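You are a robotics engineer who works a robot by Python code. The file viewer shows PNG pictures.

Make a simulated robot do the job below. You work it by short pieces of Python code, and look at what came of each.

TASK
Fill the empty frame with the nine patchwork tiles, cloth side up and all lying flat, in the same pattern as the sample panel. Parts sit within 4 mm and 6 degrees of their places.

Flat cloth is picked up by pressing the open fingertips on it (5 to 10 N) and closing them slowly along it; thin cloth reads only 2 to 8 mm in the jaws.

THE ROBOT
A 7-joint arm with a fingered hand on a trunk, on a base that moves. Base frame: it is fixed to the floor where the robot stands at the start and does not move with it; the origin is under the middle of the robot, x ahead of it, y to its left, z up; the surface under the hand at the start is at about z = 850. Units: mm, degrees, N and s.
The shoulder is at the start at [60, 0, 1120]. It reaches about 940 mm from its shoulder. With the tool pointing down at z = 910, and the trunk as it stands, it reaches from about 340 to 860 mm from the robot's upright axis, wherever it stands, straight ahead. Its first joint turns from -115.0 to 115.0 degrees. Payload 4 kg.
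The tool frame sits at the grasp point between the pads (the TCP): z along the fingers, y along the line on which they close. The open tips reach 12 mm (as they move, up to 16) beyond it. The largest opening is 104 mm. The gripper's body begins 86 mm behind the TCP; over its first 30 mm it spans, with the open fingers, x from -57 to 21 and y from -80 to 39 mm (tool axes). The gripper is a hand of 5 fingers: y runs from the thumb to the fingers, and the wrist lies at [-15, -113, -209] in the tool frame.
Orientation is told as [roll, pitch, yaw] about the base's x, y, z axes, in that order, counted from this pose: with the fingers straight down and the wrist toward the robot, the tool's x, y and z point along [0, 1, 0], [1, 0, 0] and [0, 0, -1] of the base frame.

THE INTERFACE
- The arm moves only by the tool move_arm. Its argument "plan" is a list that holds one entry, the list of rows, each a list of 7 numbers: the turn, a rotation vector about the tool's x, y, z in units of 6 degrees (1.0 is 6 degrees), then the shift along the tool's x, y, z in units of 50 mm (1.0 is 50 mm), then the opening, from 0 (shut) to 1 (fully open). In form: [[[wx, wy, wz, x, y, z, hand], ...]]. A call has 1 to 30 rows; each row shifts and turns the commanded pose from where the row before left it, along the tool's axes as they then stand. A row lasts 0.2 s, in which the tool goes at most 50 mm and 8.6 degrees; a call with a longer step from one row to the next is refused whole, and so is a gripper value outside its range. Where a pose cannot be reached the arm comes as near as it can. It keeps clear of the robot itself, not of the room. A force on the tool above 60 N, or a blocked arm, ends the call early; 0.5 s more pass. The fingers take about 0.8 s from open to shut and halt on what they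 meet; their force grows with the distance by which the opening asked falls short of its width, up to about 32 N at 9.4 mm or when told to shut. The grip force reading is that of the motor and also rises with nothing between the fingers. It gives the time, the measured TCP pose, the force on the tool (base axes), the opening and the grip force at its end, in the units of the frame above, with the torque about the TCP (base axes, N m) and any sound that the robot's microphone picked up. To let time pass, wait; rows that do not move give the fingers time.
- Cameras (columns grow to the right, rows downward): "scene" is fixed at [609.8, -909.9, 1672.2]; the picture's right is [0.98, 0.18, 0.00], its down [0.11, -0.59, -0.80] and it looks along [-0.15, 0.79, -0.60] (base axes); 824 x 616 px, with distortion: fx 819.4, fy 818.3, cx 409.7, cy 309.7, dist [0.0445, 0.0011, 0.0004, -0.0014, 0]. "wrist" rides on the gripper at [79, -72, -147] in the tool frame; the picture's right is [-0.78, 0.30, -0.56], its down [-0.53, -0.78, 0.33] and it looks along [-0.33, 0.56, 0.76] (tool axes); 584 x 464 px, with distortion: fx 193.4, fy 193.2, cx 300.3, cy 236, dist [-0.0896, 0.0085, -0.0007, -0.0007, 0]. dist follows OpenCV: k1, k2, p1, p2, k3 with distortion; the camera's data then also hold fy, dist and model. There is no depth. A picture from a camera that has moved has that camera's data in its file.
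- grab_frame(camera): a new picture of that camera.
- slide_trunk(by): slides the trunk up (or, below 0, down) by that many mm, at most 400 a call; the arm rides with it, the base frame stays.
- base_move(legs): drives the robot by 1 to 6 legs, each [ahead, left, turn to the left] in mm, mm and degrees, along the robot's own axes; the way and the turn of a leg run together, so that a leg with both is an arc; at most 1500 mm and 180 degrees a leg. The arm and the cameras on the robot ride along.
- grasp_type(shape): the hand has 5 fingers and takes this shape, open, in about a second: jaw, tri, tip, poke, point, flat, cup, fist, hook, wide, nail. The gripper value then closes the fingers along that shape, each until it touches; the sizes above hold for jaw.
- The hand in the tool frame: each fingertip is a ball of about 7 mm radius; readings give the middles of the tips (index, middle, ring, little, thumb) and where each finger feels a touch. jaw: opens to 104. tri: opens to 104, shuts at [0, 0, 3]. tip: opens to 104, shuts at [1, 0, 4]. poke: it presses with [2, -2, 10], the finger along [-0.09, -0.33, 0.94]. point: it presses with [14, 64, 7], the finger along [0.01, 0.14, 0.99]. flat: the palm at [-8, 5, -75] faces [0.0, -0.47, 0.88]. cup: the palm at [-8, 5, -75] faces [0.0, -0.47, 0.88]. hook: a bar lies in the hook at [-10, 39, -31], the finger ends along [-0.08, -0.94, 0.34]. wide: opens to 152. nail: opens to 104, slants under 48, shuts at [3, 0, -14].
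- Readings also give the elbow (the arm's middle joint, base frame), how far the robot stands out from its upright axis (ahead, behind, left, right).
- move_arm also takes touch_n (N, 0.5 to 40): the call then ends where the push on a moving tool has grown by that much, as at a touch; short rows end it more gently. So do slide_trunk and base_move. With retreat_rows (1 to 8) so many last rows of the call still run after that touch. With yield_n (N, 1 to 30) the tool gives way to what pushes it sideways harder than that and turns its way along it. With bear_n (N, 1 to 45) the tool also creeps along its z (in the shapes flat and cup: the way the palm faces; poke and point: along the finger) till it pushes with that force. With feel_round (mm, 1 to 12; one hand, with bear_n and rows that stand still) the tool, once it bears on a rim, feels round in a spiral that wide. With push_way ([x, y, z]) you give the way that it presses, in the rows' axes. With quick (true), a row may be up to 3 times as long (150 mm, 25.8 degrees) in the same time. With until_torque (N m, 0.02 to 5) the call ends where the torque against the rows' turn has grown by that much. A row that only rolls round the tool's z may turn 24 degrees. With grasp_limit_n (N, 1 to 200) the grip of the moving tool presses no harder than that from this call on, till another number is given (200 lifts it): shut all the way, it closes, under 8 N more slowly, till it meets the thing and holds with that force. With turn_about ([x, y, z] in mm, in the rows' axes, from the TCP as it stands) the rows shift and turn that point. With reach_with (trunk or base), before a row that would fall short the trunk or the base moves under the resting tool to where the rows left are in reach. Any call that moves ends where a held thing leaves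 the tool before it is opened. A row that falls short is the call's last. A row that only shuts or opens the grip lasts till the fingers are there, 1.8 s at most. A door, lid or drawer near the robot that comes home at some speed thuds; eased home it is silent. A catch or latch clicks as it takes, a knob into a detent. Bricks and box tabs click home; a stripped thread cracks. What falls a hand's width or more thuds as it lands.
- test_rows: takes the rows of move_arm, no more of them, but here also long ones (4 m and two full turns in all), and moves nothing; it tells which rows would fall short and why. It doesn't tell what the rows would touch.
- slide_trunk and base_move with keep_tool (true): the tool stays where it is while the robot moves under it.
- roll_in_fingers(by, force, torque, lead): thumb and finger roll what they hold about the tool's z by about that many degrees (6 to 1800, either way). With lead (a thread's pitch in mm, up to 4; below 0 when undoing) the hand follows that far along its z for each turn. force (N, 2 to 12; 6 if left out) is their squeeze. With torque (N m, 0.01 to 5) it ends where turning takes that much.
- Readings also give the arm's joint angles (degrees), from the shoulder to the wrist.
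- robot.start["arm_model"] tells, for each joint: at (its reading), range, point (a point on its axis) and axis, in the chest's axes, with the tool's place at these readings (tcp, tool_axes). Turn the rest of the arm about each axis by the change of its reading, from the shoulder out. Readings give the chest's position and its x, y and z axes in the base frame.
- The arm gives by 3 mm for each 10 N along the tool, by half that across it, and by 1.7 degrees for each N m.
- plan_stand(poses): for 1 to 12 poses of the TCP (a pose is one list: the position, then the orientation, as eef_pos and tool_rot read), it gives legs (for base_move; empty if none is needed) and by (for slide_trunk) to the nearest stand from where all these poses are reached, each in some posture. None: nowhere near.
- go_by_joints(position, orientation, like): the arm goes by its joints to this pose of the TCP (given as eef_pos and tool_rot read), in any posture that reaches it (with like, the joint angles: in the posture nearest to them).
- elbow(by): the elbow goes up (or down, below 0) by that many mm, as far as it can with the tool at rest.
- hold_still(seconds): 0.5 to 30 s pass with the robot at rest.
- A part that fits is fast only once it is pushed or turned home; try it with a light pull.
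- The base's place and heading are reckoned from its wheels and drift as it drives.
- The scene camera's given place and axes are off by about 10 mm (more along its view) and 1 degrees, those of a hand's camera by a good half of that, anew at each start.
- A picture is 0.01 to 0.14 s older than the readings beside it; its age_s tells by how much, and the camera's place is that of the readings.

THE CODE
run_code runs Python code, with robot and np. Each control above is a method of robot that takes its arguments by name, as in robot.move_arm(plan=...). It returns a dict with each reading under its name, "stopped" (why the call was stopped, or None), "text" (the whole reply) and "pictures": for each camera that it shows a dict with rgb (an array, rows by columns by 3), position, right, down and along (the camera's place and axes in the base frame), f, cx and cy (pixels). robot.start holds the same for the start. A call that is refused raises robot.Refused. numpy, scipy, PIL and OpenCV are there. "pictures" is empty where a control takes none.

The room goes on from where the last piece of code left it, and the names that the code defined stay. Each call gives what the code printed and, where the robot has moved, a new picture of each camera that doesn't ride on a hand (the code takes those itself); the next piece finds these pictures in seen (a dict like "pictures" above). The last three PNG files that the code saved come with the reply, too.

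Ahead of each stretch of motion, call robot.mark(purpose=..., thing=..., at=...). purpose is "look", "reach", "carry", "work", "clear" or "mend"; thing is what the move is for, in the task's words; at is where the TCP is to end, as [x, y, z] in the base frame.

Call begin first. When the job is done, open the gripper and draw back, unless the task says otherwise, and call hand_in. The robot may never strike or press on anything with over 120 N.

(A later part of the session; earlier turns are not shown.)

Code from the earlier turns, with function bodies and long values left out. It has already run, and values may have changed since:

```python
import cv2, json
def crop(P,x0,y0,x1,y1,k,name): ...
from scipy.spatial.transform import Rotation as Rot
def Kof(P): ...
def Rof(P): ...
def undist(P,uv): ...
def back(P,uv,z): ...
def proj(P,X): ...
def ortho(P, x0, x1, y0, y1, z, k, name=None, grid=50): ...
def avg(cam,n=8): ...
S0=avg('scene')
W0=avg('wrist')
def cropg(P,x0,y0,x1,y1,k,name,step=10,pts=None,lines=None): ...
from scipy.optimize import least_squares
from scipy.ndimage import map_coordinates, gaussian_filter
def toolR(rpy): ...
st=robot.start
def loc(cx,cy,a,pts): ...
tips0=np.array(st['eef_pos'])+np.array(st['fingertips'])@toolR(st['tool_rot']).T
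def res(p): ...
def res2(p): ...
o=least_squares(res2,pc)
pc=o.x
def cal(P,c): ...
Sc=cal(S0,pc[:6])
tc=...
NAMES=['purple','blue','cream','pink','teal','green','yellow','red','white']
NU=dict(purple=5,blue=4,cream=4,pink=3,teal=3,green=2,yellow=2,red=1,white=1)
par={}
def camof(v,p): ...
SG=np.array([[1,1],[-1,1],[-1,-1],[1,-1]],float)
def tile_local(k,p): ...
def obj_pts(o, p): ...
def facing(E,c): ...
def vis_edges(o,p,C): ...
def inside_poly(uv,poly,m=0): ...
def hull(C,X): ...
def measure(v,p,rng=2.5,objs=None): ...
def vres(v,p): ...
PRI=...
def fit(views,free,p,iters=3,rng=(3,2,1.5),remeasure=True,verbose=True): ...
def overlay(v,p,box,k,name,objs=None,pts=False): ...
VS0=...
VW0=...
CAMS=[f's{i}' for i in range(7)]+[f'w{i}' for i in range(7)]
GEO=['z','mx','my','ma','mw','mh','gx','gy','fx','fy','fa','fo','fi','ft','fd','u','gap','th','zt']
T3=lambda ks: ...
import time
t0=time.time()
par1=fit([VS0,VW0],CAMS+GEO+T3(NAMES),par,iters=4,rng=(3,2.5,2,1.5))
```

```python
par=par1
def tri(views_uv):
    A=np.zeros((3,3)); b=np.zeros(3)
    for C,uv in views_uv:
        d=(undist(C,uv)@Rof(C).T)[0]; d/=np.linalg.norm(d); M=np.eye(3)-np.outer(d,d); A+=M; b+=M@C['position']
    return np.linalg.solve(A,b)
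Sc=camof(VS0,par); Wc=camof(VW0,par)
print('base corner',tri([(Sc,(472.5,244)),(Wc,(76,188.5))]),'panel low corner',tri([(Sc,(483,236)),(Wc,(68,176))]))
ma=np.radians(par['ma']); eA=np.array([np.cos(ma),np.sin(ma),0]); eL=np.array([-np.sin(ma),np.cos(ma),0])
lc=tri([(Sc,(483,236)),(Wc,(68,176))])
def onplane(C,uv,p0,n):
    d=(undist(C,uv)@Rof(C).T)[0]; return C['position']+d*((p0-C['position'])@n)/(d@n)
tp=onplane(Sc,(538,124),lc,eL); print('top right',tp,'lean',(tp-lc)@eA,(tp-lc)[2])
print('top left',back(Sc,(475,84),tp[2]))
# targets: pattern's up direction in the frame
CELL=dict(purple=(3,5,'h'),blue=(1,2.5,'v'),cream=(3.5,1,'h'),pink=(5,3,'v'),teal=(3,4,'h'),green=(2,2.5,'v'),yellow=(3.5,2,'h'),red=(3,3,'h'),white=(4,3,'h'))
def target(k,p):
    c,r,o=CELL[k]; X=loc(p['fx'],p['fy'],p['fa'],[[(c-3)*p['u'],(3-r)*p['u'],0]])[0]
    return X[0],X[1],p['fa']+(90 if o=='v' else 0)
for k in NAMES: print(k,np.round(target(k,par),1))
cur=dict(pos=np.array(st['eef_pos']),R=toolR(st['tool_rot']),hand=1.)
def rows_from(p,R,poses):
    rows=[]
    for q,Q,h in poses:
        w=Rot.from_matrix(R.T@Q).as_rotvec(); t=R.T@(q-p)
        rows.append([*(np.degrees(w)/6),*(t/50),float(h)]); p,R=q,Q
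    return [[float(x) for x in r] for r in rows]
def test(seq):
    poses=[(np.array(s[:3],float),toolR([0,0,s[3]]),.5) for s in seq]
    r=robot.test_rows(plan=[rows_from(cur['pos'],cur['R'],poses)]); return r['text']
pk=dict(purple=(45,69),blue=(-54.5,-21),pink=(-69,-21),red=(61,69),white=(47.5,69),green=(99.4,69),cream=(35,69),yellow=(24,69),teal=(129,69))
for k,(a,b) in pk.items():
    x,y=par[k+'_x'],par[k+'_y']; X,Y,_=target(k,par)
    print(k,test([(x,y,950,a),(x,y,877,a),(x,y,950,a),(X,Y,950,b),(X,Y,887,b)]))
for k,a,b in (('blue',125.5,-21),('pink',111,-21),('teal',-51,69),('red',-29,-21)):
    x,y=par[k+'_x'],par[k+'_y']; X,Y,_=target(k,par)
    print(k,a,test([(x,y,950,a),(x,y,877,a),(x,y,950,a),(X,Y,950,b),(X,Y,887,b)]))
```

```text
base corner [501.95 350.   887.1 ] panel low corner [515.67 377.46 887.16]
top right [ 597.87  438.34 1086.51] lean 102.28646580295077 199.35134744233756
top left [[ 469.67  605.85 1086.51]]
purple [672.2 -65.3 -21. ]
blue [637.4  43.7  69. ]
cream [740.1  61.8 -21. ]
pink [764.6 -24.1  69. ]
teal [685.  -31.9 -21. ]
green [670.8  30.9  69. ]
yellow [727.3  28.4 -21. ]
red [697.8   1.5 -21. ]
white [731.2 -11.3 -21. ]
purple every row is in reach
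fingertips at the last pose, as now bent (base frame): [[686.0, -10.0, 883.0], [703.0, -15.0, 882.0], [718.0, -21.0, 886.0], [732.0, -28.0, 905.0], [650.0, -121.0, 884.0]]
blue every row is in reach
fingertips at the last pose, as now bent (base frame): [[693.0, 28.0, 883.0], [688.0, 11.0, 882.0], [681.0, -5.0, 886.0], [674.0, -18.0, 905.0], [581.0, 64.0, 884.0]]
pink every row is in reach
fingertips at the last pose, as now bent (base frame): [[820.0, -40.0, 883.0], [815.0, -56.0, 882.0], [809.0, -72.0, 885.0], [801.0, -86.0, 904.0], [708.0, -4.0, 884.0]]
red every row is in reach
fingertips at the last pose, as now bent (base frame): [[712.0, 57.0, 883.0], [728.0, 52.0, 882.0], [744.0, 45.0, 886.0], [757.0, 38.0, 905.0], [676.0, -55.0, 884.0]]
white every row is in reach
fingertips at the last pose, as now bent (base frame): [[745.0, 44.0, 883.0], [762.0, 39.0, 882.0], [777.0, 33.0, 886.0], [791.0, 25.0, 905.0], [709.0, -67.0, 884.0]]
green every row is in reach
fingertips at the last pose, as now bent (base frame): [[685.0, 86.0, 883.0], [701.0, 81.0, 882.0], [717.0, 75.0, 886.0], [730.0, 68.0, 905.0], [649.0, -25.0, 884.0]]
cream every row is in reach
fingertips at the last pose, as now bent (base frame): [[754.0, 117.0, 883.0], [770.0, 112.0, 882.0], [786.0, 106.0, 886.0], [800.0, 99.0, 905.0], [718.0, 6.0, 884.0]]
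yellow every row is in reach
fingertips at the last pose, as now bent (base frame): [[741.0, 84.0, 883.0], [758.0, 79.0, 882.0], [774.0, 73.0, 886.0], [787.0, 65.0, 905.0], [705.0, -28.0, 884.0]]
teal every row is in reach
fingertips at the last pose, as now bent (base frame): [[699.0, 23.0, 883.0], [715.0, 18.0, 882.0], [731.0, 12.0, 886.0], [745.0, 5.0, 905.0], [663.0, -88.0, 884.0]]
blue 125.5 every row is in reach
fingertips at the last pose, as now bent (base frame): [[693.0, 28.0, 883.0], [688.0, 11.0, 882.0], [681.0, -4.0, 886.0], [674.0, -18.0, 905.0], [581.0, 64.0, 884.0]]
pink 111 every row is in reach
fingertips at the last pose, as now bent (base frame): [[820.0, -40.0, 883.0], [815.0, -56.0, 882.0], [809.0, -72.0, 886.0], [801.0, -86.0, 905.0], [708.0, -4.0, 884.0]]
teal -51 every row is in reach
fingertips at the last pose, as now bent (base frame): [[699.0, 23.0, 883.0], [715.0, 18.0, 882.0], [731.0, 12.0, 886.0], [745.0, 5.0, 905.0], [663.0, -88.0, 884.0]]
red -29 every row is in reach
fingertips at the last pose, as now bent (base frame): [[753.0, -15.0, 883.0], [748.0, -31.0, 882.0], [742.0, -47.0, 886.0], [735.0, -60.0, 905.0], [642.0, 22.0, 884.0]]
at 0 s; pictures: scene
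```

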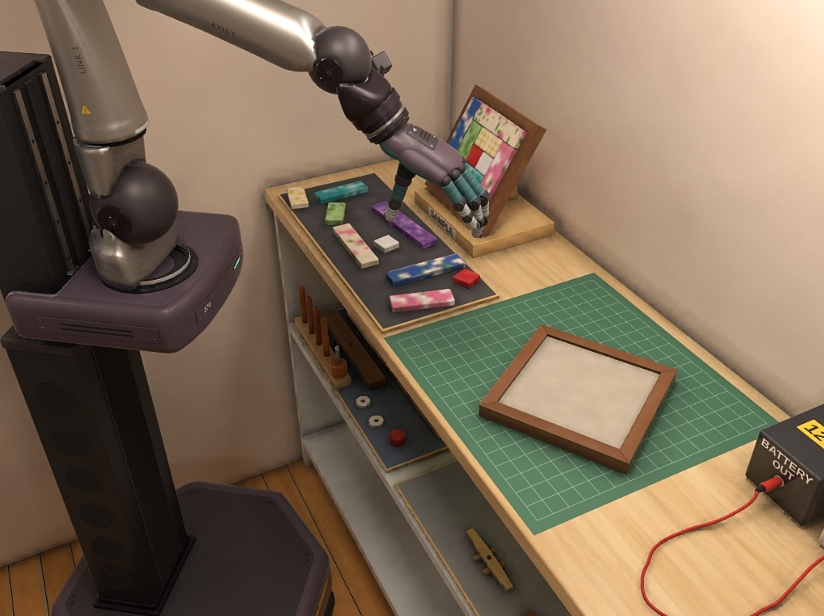

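```python
LOG=[]
def upd(r,show=True):
    global last
    last=r; cur['pos']=np.array(r['eef_pos'],float); cur['R']=toolR(r['tool_rot']); cur['rpy']=np.array(r['tool_rot'],float)
    cur['tips']=np.array(r['fingertips'],float); LOG.append({k:v for k,v in r.items() if k!='pictures'})
    if show:
        print('t',r['time_s'],'pos',r['eef_pos'],'rot',r['tool_rot'],'F',r['wrist_force'],'gap',r['finger_gap'],'grip',r['grip_force'],'stop',r['stopped'])
        print('  tips',r['fingertips'],'joints',r['joint angles'])
        ex={k:v for k,v in r.items() if k not in st and k not in('pictures',)}
        if ex: print('  ',ex)
    return r
def path(pts,yaw1,hand1=None,vmax=42,wmax=7.5,blend=45,yawspan=(0,1),handspan=(0,1),rp=(0,0),start=None,acc=14,vend=4):
    # smooth path through pts (corners rounded); yaw and opening change on the way
    p0=np.array(cur['pos'] if start is None else start[:3],float); rpy0=cur['rpy'].copy() if start is None else np.array([*rp,start[3]])
    P=[p0]+[np.array(p,float) for p in pts]; D=[P[0]]
    for i in range(1,len(P)-1):
        a,b,c=P[i-1],P[i],P[i+1]; la,lc_=np.linalg.norm(b-a),np.linalg.norm(c-b)
        r1=min(blend,la*(.6 if i==1 else .5)); r2=min(blend*1.5,lc_*(.6 if i==len(P)-2 else .5))
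        s=b+(a-b)/la*r1; e=b+(c-b)/lc_*r2
        for t in np.linspace(0,1,20): D.append((1-t)**2*s+2*t*(1-t)*b+t*t*e)
    D.append(P[-1]); D=np.array(D); S=np.r_[0,np.cumsum(np.linalg.norm(np.diff(D,axis=0),axis=1))]; L=max(S[-1],1e-6)
    u=np.linspace(0,1,2001); ss=lambda x:(lambda y:y*y*(3-2*y)*.6+.4*y)(np.clip(x,0,1))
    fy=ss((u-yawspan[0])/(yawspan[1]-yawspan[0])); fh=np.clip((u-handspan[0])/(handspan[1]-handspan[0]),0,1)
    dyaw=abs(yaw1-rpy0[2]); rate=np.gradient(fy,u)*dyaw/L
    v=np.minimum.reduce([np.full_like(u,vmax),np.sqrt(vend**2+2*acc*u*L),np.sqrt(vend**2+2*acc*.7*(1-u)*L),wmax/np.maximum(rate,1e-6)])
    T=np.r_[0,np.cumsum(np.diff(u)*L/(.5*(v[1:]+v[:-1])))]; n=max(1,int(np.ceil(T[-1])))
    uu=np.interp(np.arange(1,n+1)/n*T[-1],T,u); h0=cur['hand']; h1=h0 if hand1 is None else hand1
    out=[]
    for x in uu:
        q=np.array([np.interp(x*L,S,D[:,j]) for j in range(3)]); f=np.interp(x,u,fy)
        rpy=rpy0+(np.array([*rp,yaw1])-rpy0)*f
        out.append((q,toolR(rpy),h0+(h1-h0)*np.interp(x,u,fh)))
    return out
def run(poses,show=True,**kw):
    rows=rows_from(cur['pos'],cur['R'],poses); assert len(rows)<=30,len(rows)
    r=robot.move_arm(plan=[rows],**kw); cur['hand']=poses[-1][2]; upd(r,show)
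    if show: print('  rows',len(rows),'err',(cur['pos']-poses[-1][0]).round(2),np.degrees(Rot.from_matrix(cur['R']@poses[-1][1].T).as_rotvec()).round(2))
    return r
VIEWS={}
def snap(name,scene=True):
    d=dict(w=avg('wrist',8),pos=cur['pos'].copy(),R=cur['R'].copy(),tips=cur['tips'].copy(),rpy=cur['rpy'].copy())
    if scene: d['s']=avg('scene',3)
    VIEWS[name]=d; return d
robot.mark(purpose='reach',thing='purple patchwork tile',at=[358.5,426,879])
r=upd(robot.grasp_type(shape='tri')); print(r['text'])
r=run(path([(405,255,1030)],28,.5)); print(r['text'])
d=snap('mid1'); crop(d['w'],0,0,584,464,2,'a.png'); crop(d['s'],410,70,570,260,6,'b.png');
```

```text
t 0.9 pos [479.6, 8.4, 1133.5] rot [-0.2, 0.0, 0.0] F [0.0, 0.2, 0.0] gap 102.2 grip 0.0 stop None
  tips [[7.9, 57.2, 2.9], [-9.1, 58.9, 4.2], [-25.1, -8.5, -49.9], [-35.1, -9.2, -54.8], [-0.4, -58.7, 1.0]] joints [4.0, -3.3, 2.4, 114.7, 1.8, 31.7, -2.7]
time_s: 0.9
eef_pos: [479.6, 8.4, 1133.5]
tool_rot: [-0.2, 0.0, 0.0]
wrist_force: [0.0, 0.2, 0.0]
moment: [-0.01, -0.04, 0.03]
finger_gap: 102.2
grip_force: 0.0
shape: tri
fingertips: [[7.9, 57.2, 2.9], [-9.1, 58.9, 4.2], [-25.1, -8.5, -49.9], [-35.1, -9.2, -54.8], [-0.4, -58.7, 1.0]]
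joint angles: [4.0, -3.3, 2.4, 114.7, 1.8, 31.7, -2.7]
elbow: [39.2, 1.8, 1466.6]
trunk travel left (down, up): [-700.0, 290.0]
robot x, y, heading: [-1.4, 1.2, -0.1]
stands out: [556.0, 276.0, 276.0, 276.0]
chest position: [0.6, 1.4, 1120.0]
chest axes: [[1.0, 0.0, -0.0007], [0.0, 1.0, -0.0006], [0.0007, 0.0006, 1.0]]
t 4.2 pos [403.7, 254.2, 1029.4] rot [0.4, 0.1, 27.6] F [-0.6, 0.0, -0.4] gap 51.5 grip 0.1 stop None
  tips [[8.8, 33.2, 3.6], [-10.2, 33.3, 3.4], [-24.9, -6.9, -54.7], [-36.2, -7.5, -61.9], [-0.5, -33.6, 3.4]] joints [-21.5, 8.0, 16.0, 123.1, -30.0, 14.3, 35.8]
   {"joints allow a turn about the tool's z of": [0.0, 0.0]}
  rows 10 err [-1.3 -0.8 -0.6] [ 0.31  0.28 -0.4 ]
time_s: 4.2
eef_pos: [403.7, 254.2, 1029.4]
tool_rot: [0.4, 0.1, 27.6]
wrist_force: [-0.6, 0.0, -0.4]
moment: [-0.01, -0.02, -0.01]
finger_gap: 51.5
grip_force: 0.1
shape: tri
fingertips: [[8.8, 33.2, 3.6], [-10.2, 33.3, 3.4], [-24.9, -6.9, -54.7], [-36.2, -7.5, -61.9], [-0.5, -33.6, 3.4]]
joint angles: [-21.5, 8.0, 16.0, 123.1, -30.0, 14.3, 35.8]
elbow: [106.4, 17.8, 1465.4]
joints allow a turn about the tool's z of: [0.0, 0.0]
trunk travel left (down, up): [-700.0, 290.0]
robot x, y, heading: [-1.4, 1.2, -0.1]
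stands out: [472.0, 276.0, 297.0, 276.0]
chest position: [0.7, 1.9, 1120.0]
chest axes: [[1.0, 0.0, -0.0007], [0.0, 1.0, -0.0011], [0.0007, 0.0011, 1.0]]
at 4 s; pictures: scene, a.png, b.png
```

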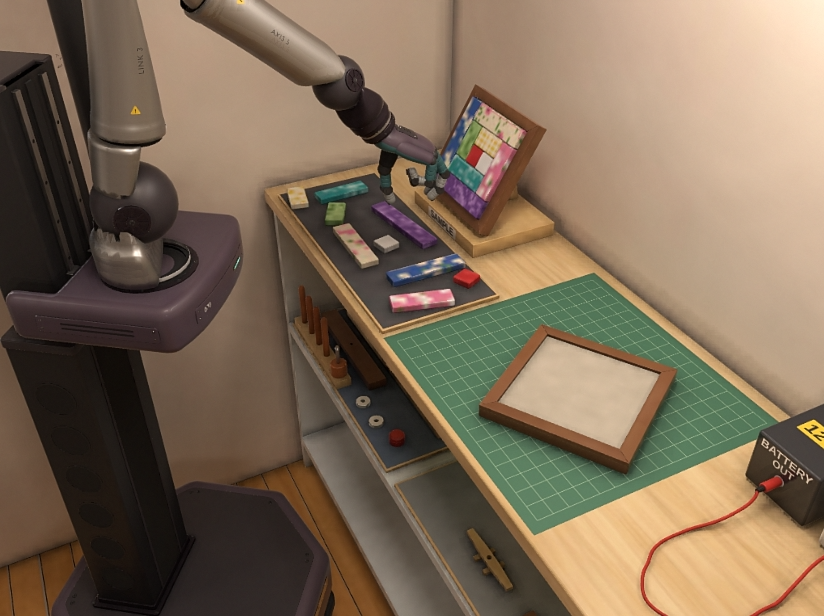

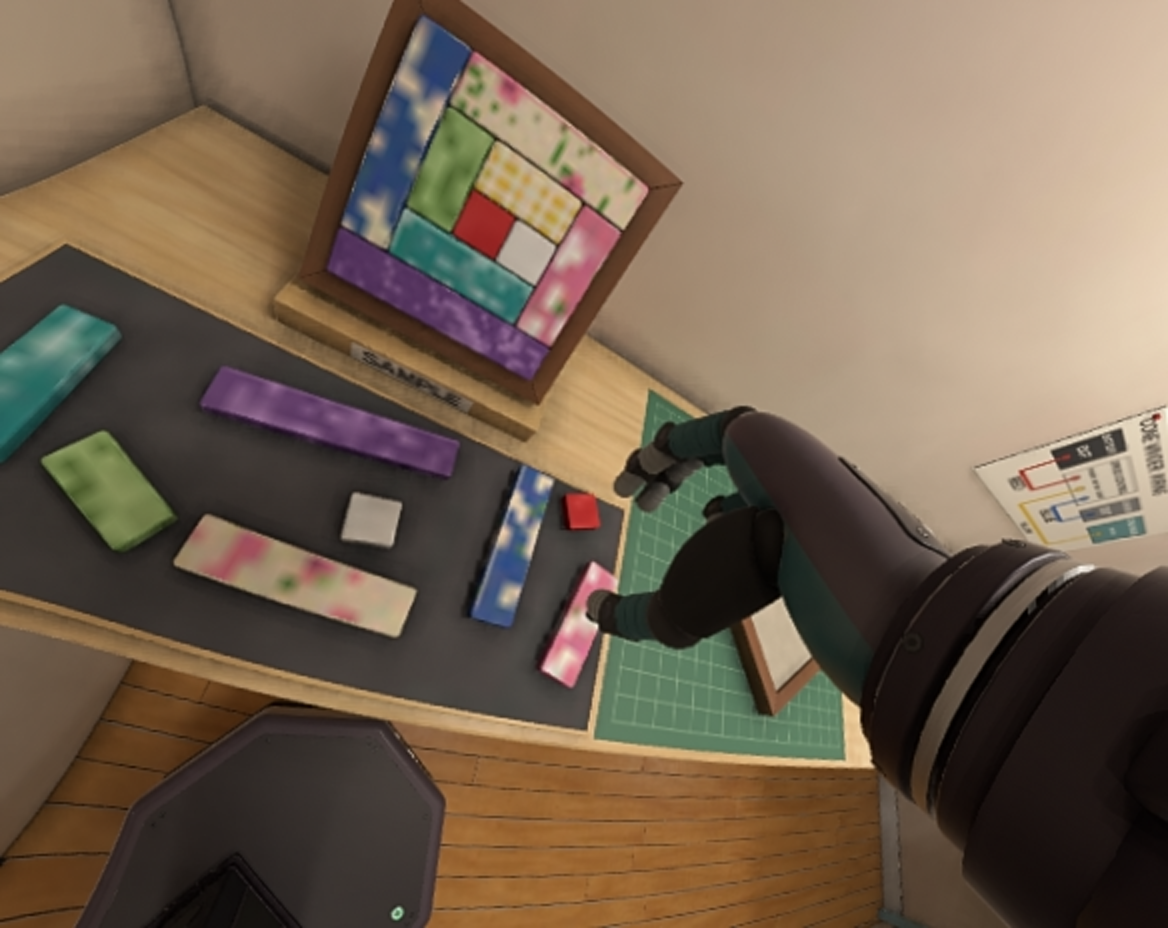

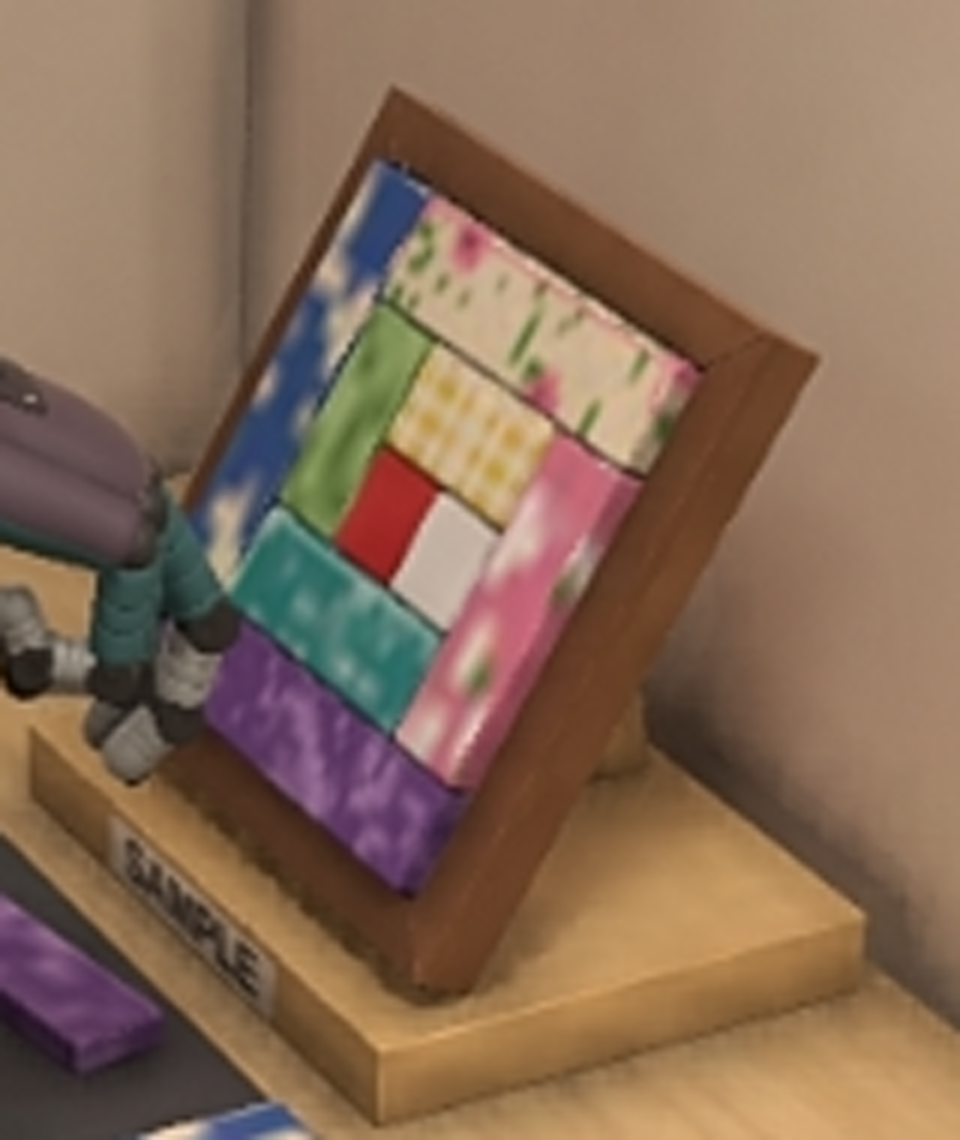

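```python
BODY=[(358,207),(375,200),(400,212),(440,232),(478,268),(520,266),(590,278),(590,470),(478,470),(476,425),(428,377),(426,345),(408,332),(392,304),(345,330),(322,324),(318,290),(343,258),(348,245),(360,238)]
def handmask(d,p):
    C=cal(d['w'],[p[f'w{i}'] for i in range(7)]); T=d['pos']+d['tips']@d['R'].T; uv=proj(C,T)
    circ=lambda c,r:[(c[0]+r*np.cos(a),c[1]+r*np.sin(a)) for a in np.linspace(0,6.28,16)]
    H=lambda pts:cv2.convexHull(np.array(pts,np.float32))[:,0]
    return [BODY,H(circ(uv[0],8)+circ(uv[1],8)+circ((335,219),12)+circ((372,215),15)+circ((345,238),8)),H(circ(uv[4],9)+circ(uv[4]+[14,3],13)+circ((345,305),22))]
def wview(name,objs,idn=None):
    d=VIEWS[name]; v=dict(cam='wrist',P=d['w'],objs=objs,mask=handmask(d,par),name=name)
    if idn: v['id']=idn
    return v
V1=wview('mid1',['mat','grid','frame']+[k for k in NAMES if k!='yellow'],'1')
VW0['id']='0'
VS1=dict(cam='scene',P=VIEWS['mid1']['s'],objs=['purple','red','blue'],mask=[VS0['mask'][2],[(380,160),(410,160),(398,205),(380,205)]])
VID=lambda *ids:[f'v{a}_{i}' for a in ids for i in range(6)]
d=VIEWS['mid1']; T=d['pos']+d['tips']@d['R'].T
c=overlay(V1,par,(0,130,440,390),3,'a.png')
cropg(d['w'],280,195,390,335,8,'b.png',pts=proj(camof(V1,par),T))
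cropg(d['s'],365,135,465,215,10,'c.png',pts=proj(camof(VS0,par),T));
```

```text
at 4 s; pictures: a.png, b.png, c.png
```

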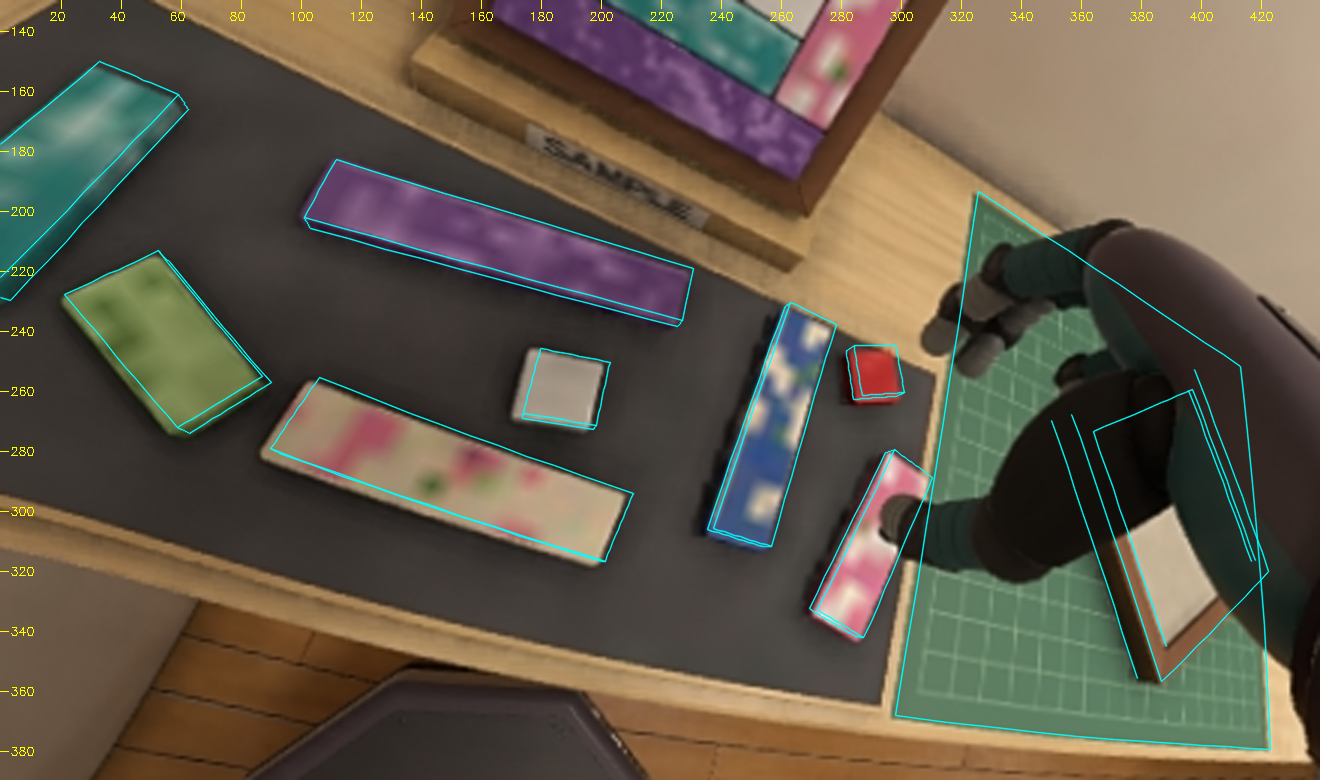

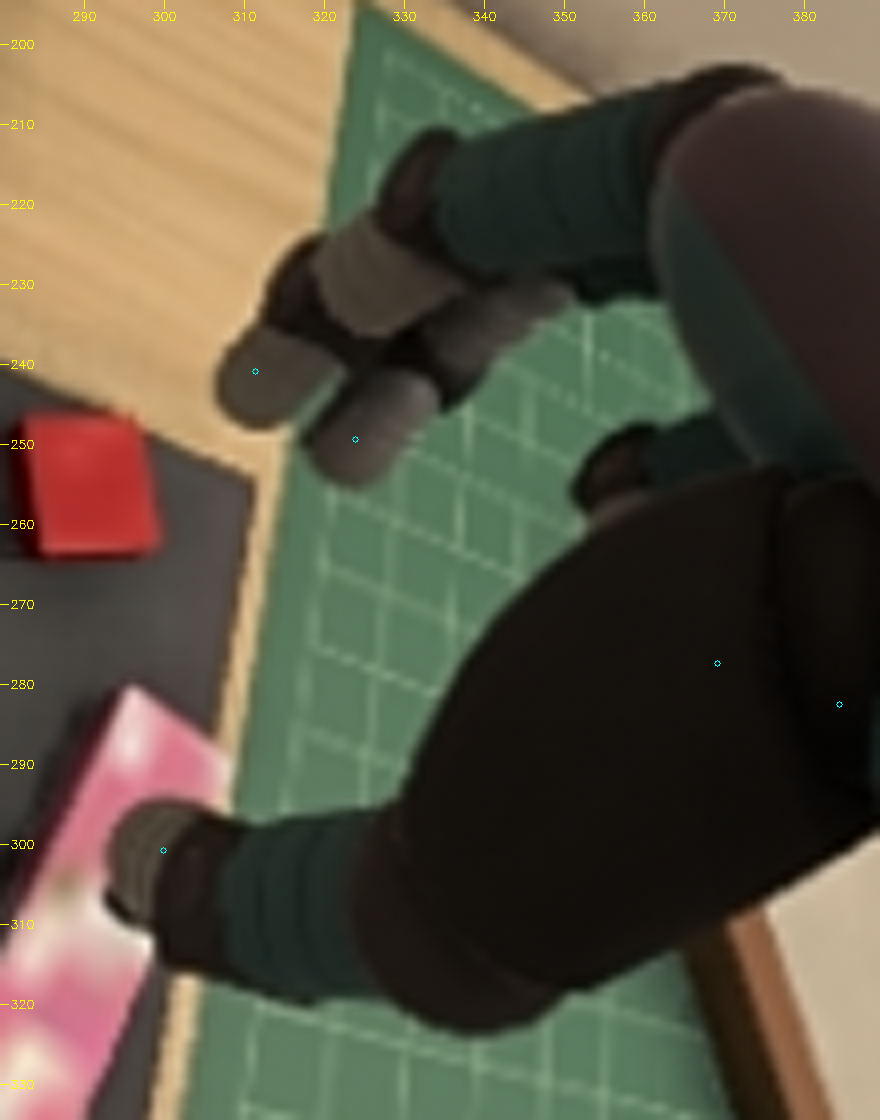

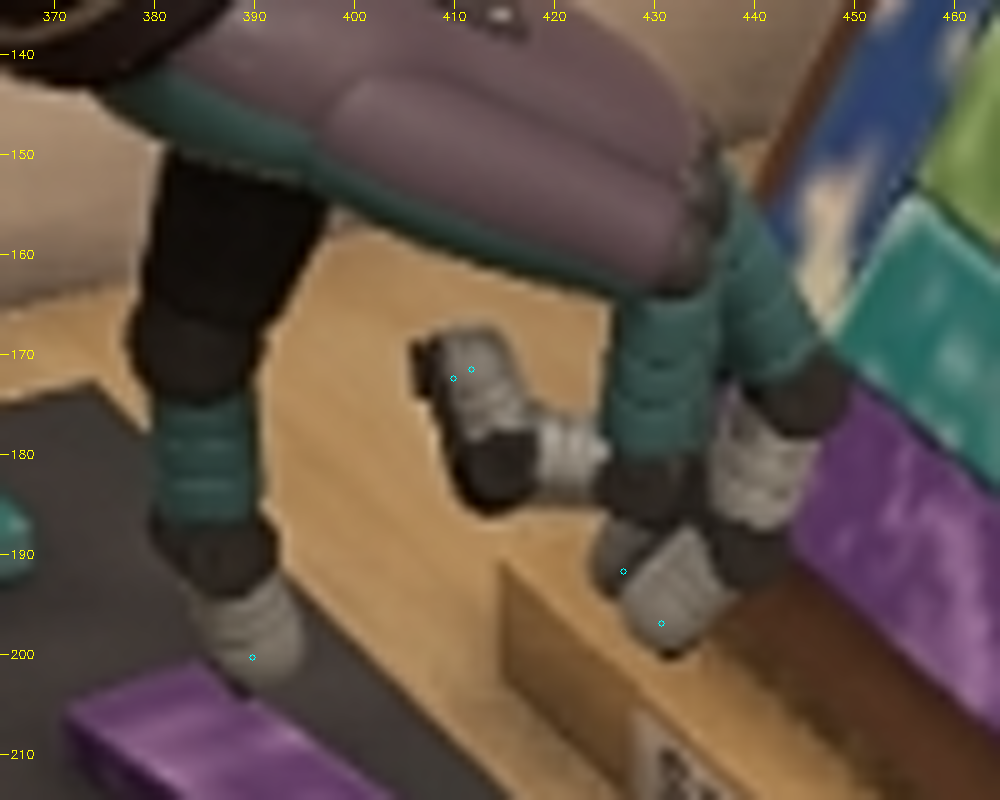

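```python
V1['pts']=[(T[[0,1,4]],np.array([[312.2,242.2],[323.7,250],[300,301.5]]),.5)]
VS1['pts']=[(T[[1,4]],np.array([[431,195.5],[390.8,198.7]]),.6)]
t0=time.time()
par2=fit([VS0,VS1,VW0,V1],CAMS+GEO+T3(NAMES)+VID('0','1'),par,iters=4,rng=(4.5,3,2,1.5)); print(time.time()-t0)
print([round(par2[k],2) for k in VID('0','1')])
overlay(V1,par2,(0,130,320,360),4,'a.png'); overlay(VS0,par2,(275,165,505,335),6,'b.png');
```

```text
s0=7.80(1.87), s1=3.45(0.94), s2=-23.80(4.52), s3=0.02(0.04), s4=0.08(0.08), s5=0.39(0.07), s6=0.46(0.28), w0=-7.98(0.42), w1=-0.23(0.50), w2=-20.48(0.95), w3=0.38(0.09), w4=-0.53(0.08), w5=-0.10(0.09), w6=-0.27(0.21), z=852.05(0.72), mx=686.92(0.80), my=43.20(0.60), ma=36.88(0.10), mw=209.96(0.50), mh=220.02(0.48), gx=25.99(0.06), gy=25.32(0.06), fx=701.31(0.81), fy=2.34(0.63), fa=-20.54(0.11), fo=109.81(0.26), fi=90.86(0.23), ft=875.24(0.68), fd=4.51(0.20), u=35.91(0.10), gap=1.06(0.12), th=0.04(0.18), zt=872.20(0.63), purple_x=356.81(0.64), purple_y=429.79(0.65), purple_a=-44.91(0.13), blue_x=426.40(0.48), blue_y=279.46(0.42), blue_a=-144.27(0.15), cream_x=282.31(0.55), cream_y=338.69(0.52), cream_a=-54.23(0.13), pink_x=435.14(0.42), pink_y=185.33(0.33), pink_a=21.40(0.22), teal_x=208.82(0.90), teal_y=532.57(0.96), teal_a=43.74(0.25), green_x=217.34(0.75), green_y=446.42(0.74), green_a=-80.98(0.26), yellow_x=131.82(1.02), yellow_y=478.91(1.24), yellow_a=114.04(1.00), red_x=501.43(0.54), red_y=264.91(0.46), red_a=61.04(0.96), white_x=339.06(0.56), white_y=352.83(0.52), white_a=47.98(0.76)
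rms [(1143, 0.14), (104, 0.25), (727, 0.19), (640, 0.27)]
59.825319051742554
[np.float64(-0.03), np.float64(0.14), np.float64(-0.15), np.float64(-0.05), np.float64(-0.01), np.float64(-0.04), np.float64(-0.01), np.float64(-0.14), np.float64(0.14), np.float64(0.06), np.float64(0.0), np.float64(0.04)]
at 4 s; pictures: a.png, b.png
```

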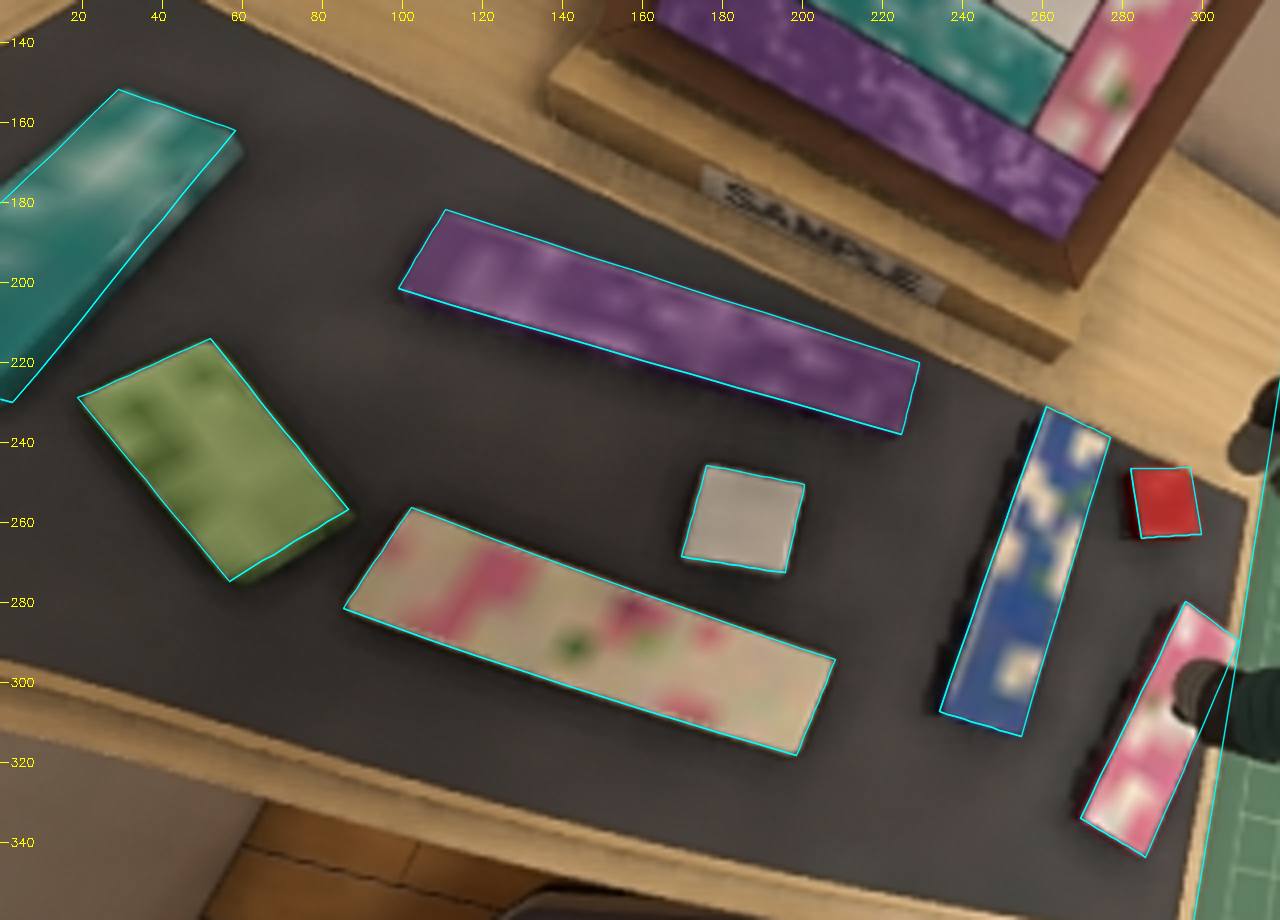

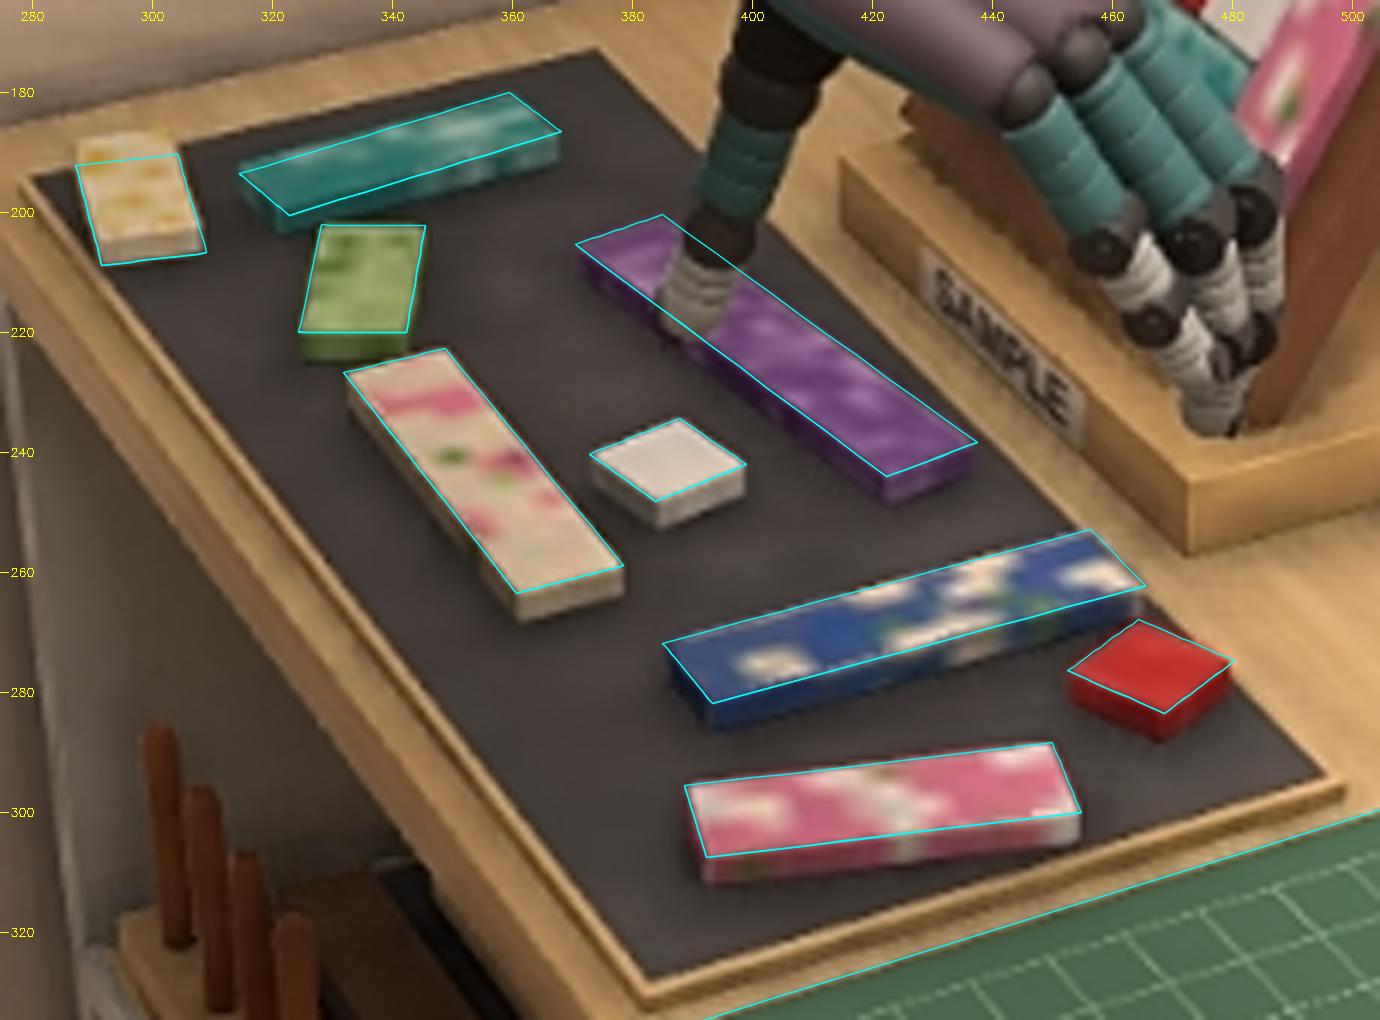

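```python
def vis_edges(o,p,C):
    E=obj_pts(o,p); c=np.array(C['position'])
    if o in('mat','grid'): return list(range(len(E)))
    if o=='frame':
        f=facing(E[:4],c); g=facing(E[8:12],c); r=[]
        for i in range(4):
            if f[i]<-0.03 or f[i]>.25: r.append(i)
            if f[i]>.25: r.append(4+i)
            if g[i]>0.03: r.append(8+i)
            if g[i]<-.3: r+= [8+i,12+i]
        return r
    f=facing(E,c); r=[]
    for i in range(4):
        r.append(i)
        if f[i]>0: r.append(4+i)
    return r
def measure(v,p,rng=2.5,objs=None):
    C=camof(v,p); im=v['P']['rgb'].astype(np.float32); H,Wd=im.shape[:2]
    out=[]; cpos=np.array(C['position']); RC=Rof(C)
    hulls={}
    for o2 in v['objs']+v.get('occ',[]):
        if o2 in('mat','grid'): continue
        E2=obj_pts(o2,p)[:8]; X2=(E2[:,:1]+(E2[:,1:]-E2[:,:1])*np.linspace(0,1,6)[None,:,None]).reshape(-1,3); q2=(X2-cpos)@RC
        ok=(q2[:,2]>10)&(np.hypot(q2[:,0],q2[:,1])<2.9*q2[:,2])
        if ok.sum()>3: hulls[o2]=hull(C,X2[ok])
    def occluded(X,o):
        # does the ray to X pass through another tile's box (grown by 1.2 mm)?
        bad=np.zeros(len(X),bool)
        for o2 in hulls:
            if o2==o or o2=='frame': continue
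            E2=obj_pts(o2,p); t=E2[:4,0]; cen=E2[:8,0].mean(0); ex=t[0]-t[1]; ey=t[0]-t[3]; ez=E2[0,0]-E2[4,0]
            B=np.array([ex,ey,ez]); hs=np.linalg.norm(B,axis=1)/2+[.3,.3,.0]; B/=np.linalg.norm(B,axis=1)[:,None]
            a=(cpos-cen)@B.T; dd=(X-cpos)@B.T; dd[np.abs(dd)<1e-9]=1e-9
            t1=(-hs-a)/dd; t2=(hs-a)/dd; tn=np.minimum(t1,t2).max(1); tf=np.maximum(t1,t2).min(1)
            bad|=(tn<tf)&(tn<1.0)
        return bad
    for o in (objs or v['objs']):
        E=obj_pts(o,p); rows=[]; vis=vis_edges(o,p,C)
        for i in vis:
            if (o,i) in v.get('skip',()): continue
            A,B=E[i]
            ts=np.linspace(0,1,41); X=A+(B-A)*ts[:,None]; q=(X-cpos)@RC; ok=(q[:,2]>10)&(np.hypot(q[:,0],q[:,1])<2.6*q[:,2])
            if ok.sum()<2: continue
            Lp=np.linalg.norm(np.diff(proj(C,X[ok]),axis=0),axis=1).sum()*41/ok.sum()
            if Lp<3.5: continue
            if o=='grid':
                n=16 if i<16 else 15; ts=(np.arange(n)+.5)/n
            else:
                m=min(.5,2.5/Lp); n=max(1,int((Lp-5)/2.5)+1); ts=np.linspace(m,1-m,n) if n>1 else np.array([.5])
            X=A+(B-A)*ts[:,None]; q=(X-cpos)@RC; ok=(q[:,2]>10)&(np.hypot(q[:,0],q[:,1])<2.6*q[:,2])
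            uv=proj(C,X); tg=proj(C,X+(B-A)*1e-3)-uv; tg/=np.linalg.norm(tg,axis=1)[:,None]; nn=np.c_[-tg[:,1],tg[:,0]]
            ok&=(uv[:,0]>4)&(uv[:,0]<Wd-5)&(uv[:,1]>4)&(uv[:,1]<H-5)
            for poly in v.get('mask',[]): ok&=~inside_poly(uv,poly,2)
            if o in('mat','grid'):
                for h in hulls.values(): ok&=~inside_poly(uv,h,3)
            else:
                ok&=~occluded(X,o)
                for o2,h in hulls.items():
                    if o2!=o and o2!='frame' and (o=='frame' or o2.endswith('@h')): ok&=~inside_poly(uv,h,2)
            rr=np.full(len(ts),float(rng))
            if o not in('mat','grid'):
                j=i+4 if (i//4)%2==0 else i-4
                if j in vis:
                    hp=np.abs(((proj(C,E[j,0]+(E[j,1]-E[j,0])*ts[:,None])-uv)*nn).sum(1))
                    rr=np.minimum(rr,np.where(hp<.6,rng,np.maximum(hp*.48,.9)))
                    if o!='frame': ok&=(hp>3.)|((hp<.6)&(i<4))
            for t,a,n_,g,r in zip(ts[ok],uv[ok],nn[ok],tg[ok],rr[ok]):
                m=int(np.ceil(r/.25)); s=np.arange(-m-6,m+7)*.25
                pts=a+s[:,None,None]*n_+np.array([-1,0,1.])[None,:,None]*g
                pr=np.stack([map_coordinates(im[...,c],[pts[...,1],pts[...,0]],order=1).mean(1) for c in range(3)],1)
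                sc=np.zeros(len(s))
                if o=='grid':
                    y=pr.mean(1); sc[5:-5]=2*y[5:-5]-y[:-10]-y[10:]; thr=12
                else:
                    sc[3:-3]=np.linalg.norm(pr[6:]-pr[:-6],axis=1); thr=14
                sc=gaussian_filter(sc,.8); j=6+np.argmax(sc[6:-6])
                if j<=6 or j>=len(s)-7 or sc[j]<thr: continue
                dd=(sc[j-1]-sc[j+1])/(2*(sc[j-1]-2*sc[j]+sc[j+1])-1e-9)
                rows.append(np.r_[i,t,a+(s[j]+.25*dd)*n_,n_])
        if rows: out.append((o,np.array(rows)))
    return out
p=dict(par2); p.update(th=12.,zt=860.2,teal_a=39.5,teal_x=208.,teal_y=535.,yellow_x=126,yellow_y=497)
t0=time.time()
par3=fit([VS0,VS1,VW0,V1],CAMS+GEO+T3(NAMES)+VID('0','1'),p,iters=3,rng=(2.5,2,1.5)); print(time.time()-t0)
overlay(V1,par3,(0,130,320,360),4,'a.png'); overlay(VS0,par3,(275,165,505,335),6,'b.png');
```

```text
s0=10.21(1.89), s1=4.90(0.90), s2=-21.61(4.32), s3=0.08(0.04), s4=-0.03(0.08), s5=0.40(0.06), s6=0.24(0.27), w0=-8.00(0.42), w1=-0.44(0.49), w2=-21.90(0.96), w3=0.37(0.09), w4=-0.54(0.08), w5=-0.12(0.09), w6=-0.05(0.20), z=852.01(0.71), mx=686.87(0.80), my=43.19(0.59), ma=36.91(0.10), mw=209.91(0.49), mh=220.26(0.47), gx=25.97(0.06), gy=25.35(0.06), fx=701.39(0.81), fy=2.32(0.62), fa=-20.52(0.11), fo=109.88(0.25), fi=90.87(0.22), ft=875.11(0.68), fd=4.45(0.18), u=35.87(0.09), gap=0.66(0.11), th=9.81(0.11), zt=862.34(0.65), purple_x=355.94(0.65), purple_y=430.02(0.65), purple_a=-44.87(0.14), blue_x=425.44(0.71), blue_y=279.34(0.55), blue_a=-144.34(0.17), cream_x=281.68(0.56), cream_y=339.10(0.52), cream_a=-54.21(0.13), pink_x=434.70(0.45), pink_y=185.59(0.34), pink_a=21.32(0.24), teal_x=205.99(0.90), teal_y=535.71(0.96), teal_a=39.39(0.19), green_x=216.53(0.77), green_y=446.95(0.74), green_a=-81.06(0.29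), yellow_x=123.19(1.06), yellow_y=496.60(1.07), yellow_a=114.70(1.39), red_x=500.89(0.54), red_y=264.62(0.49), red_a=60.79(1.04), white_x=338.50(0.56), white_y=353.22(0.53), white_a=47.87(0.67)
rms [(1391, 0.15), (175, 0.38), (769, 0.18), (656, 0.18)]
44.2367160320282
at 4 s; pictures: a.png, b.png
```

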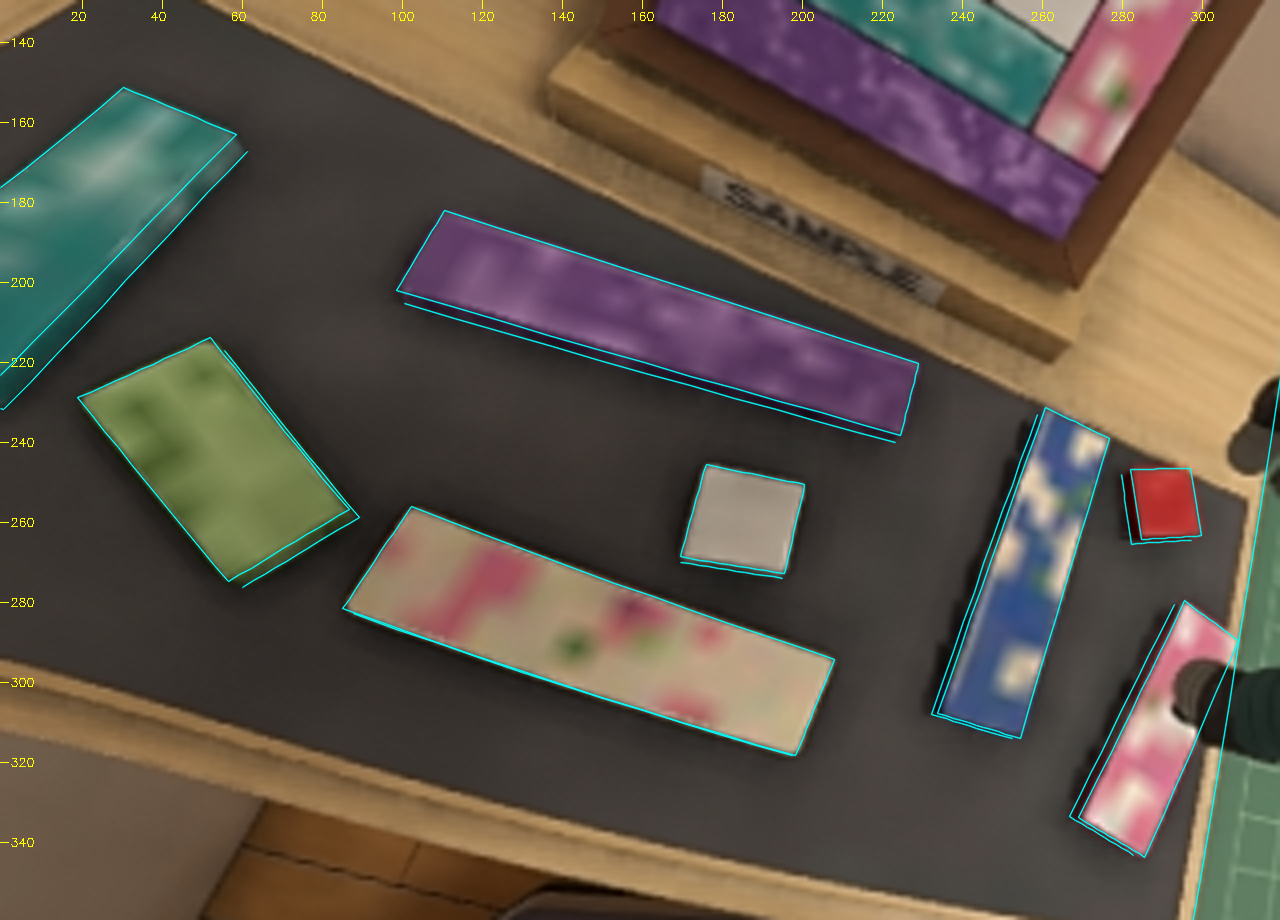

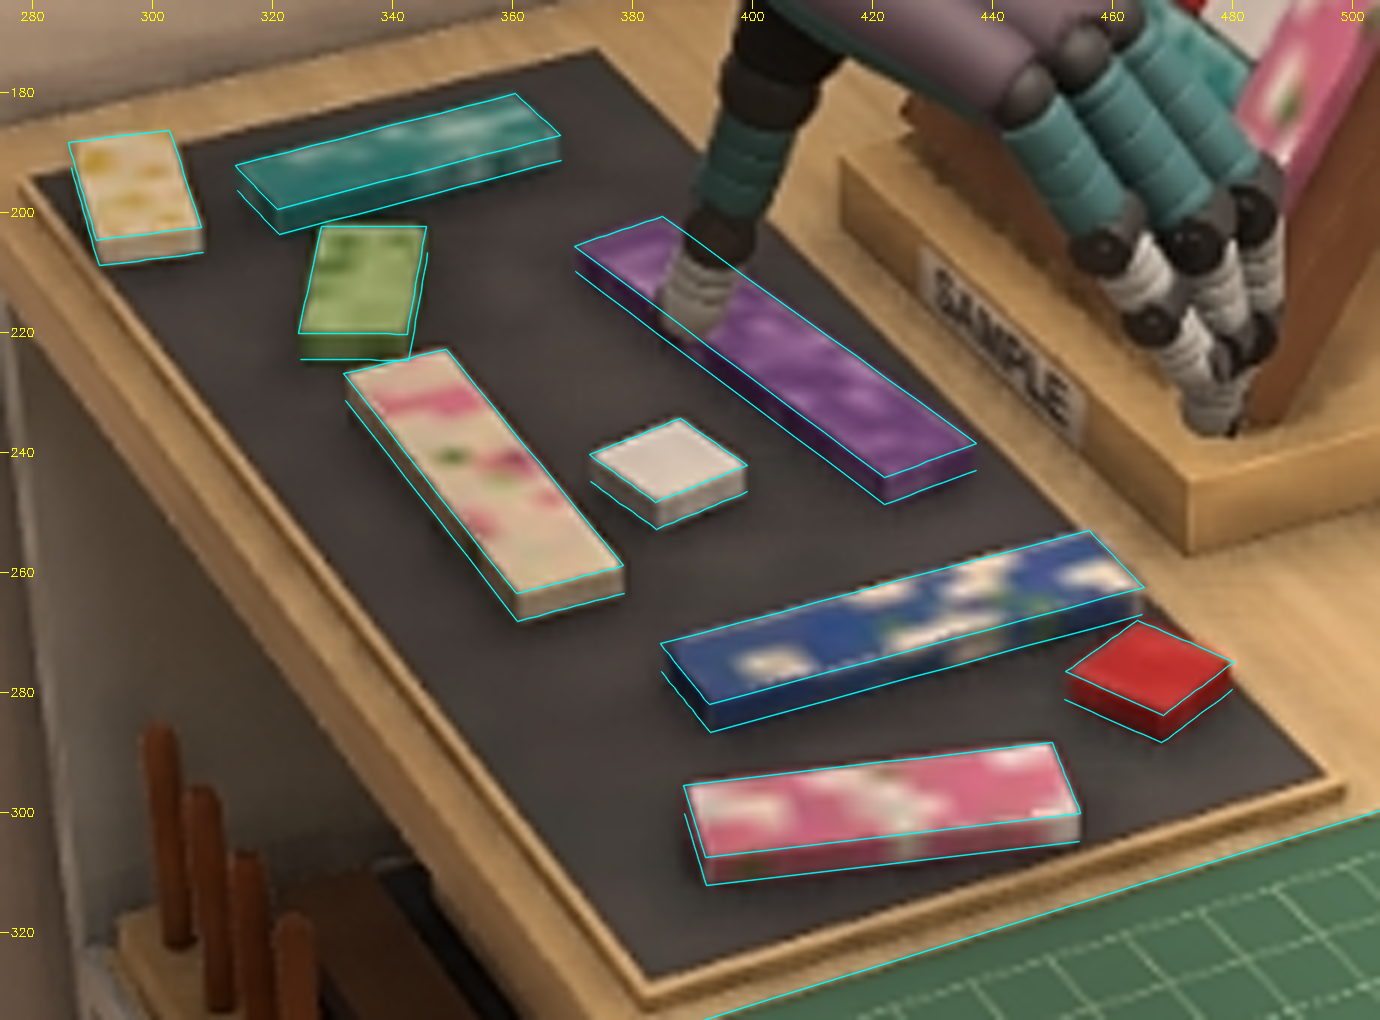

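```python
par=par3
x,y,a=par['purple_x'],par['purple_y'],par['purple_a']+90
r=run(path([(x,y,960),(x,y,910)],a,.5,yawspan=(0,.8)))
d=snap('purple_hover')
V2=wview('purple_hover',['purple','white','cream','green','teal','blue','red','pink','yellow'],'2')
overlay(V2,par,(0,60,584,464),2.4,'a.png');
```

```text
t 6.5 pos [356.2, 428.7, 909.1] rot [-0.2, 0.1, 45.5] F [0.9, -0.6, -0.3] gap 51.5 grip 0.1 stop None
  tips [[8.8, 33.2, 3.6], [-10.2, 33.3, 3.4], [-24.9, -6.9, -54.7], [-36.2, -7.5, -61.9], [-0.5, -33.6, 3.4]] joints [-69.4, 36.4, -16.4, 109.4, -55.8, -1.5, 69.9]
   {"joints allow a turn about the tool's z of": [180.0, -280.0]}
  rows 9 err [ 0.26 -1.32 -0.9 ] [-0.21 -0.07  0.37]
at 6 s; pictures: scene, a.png
```

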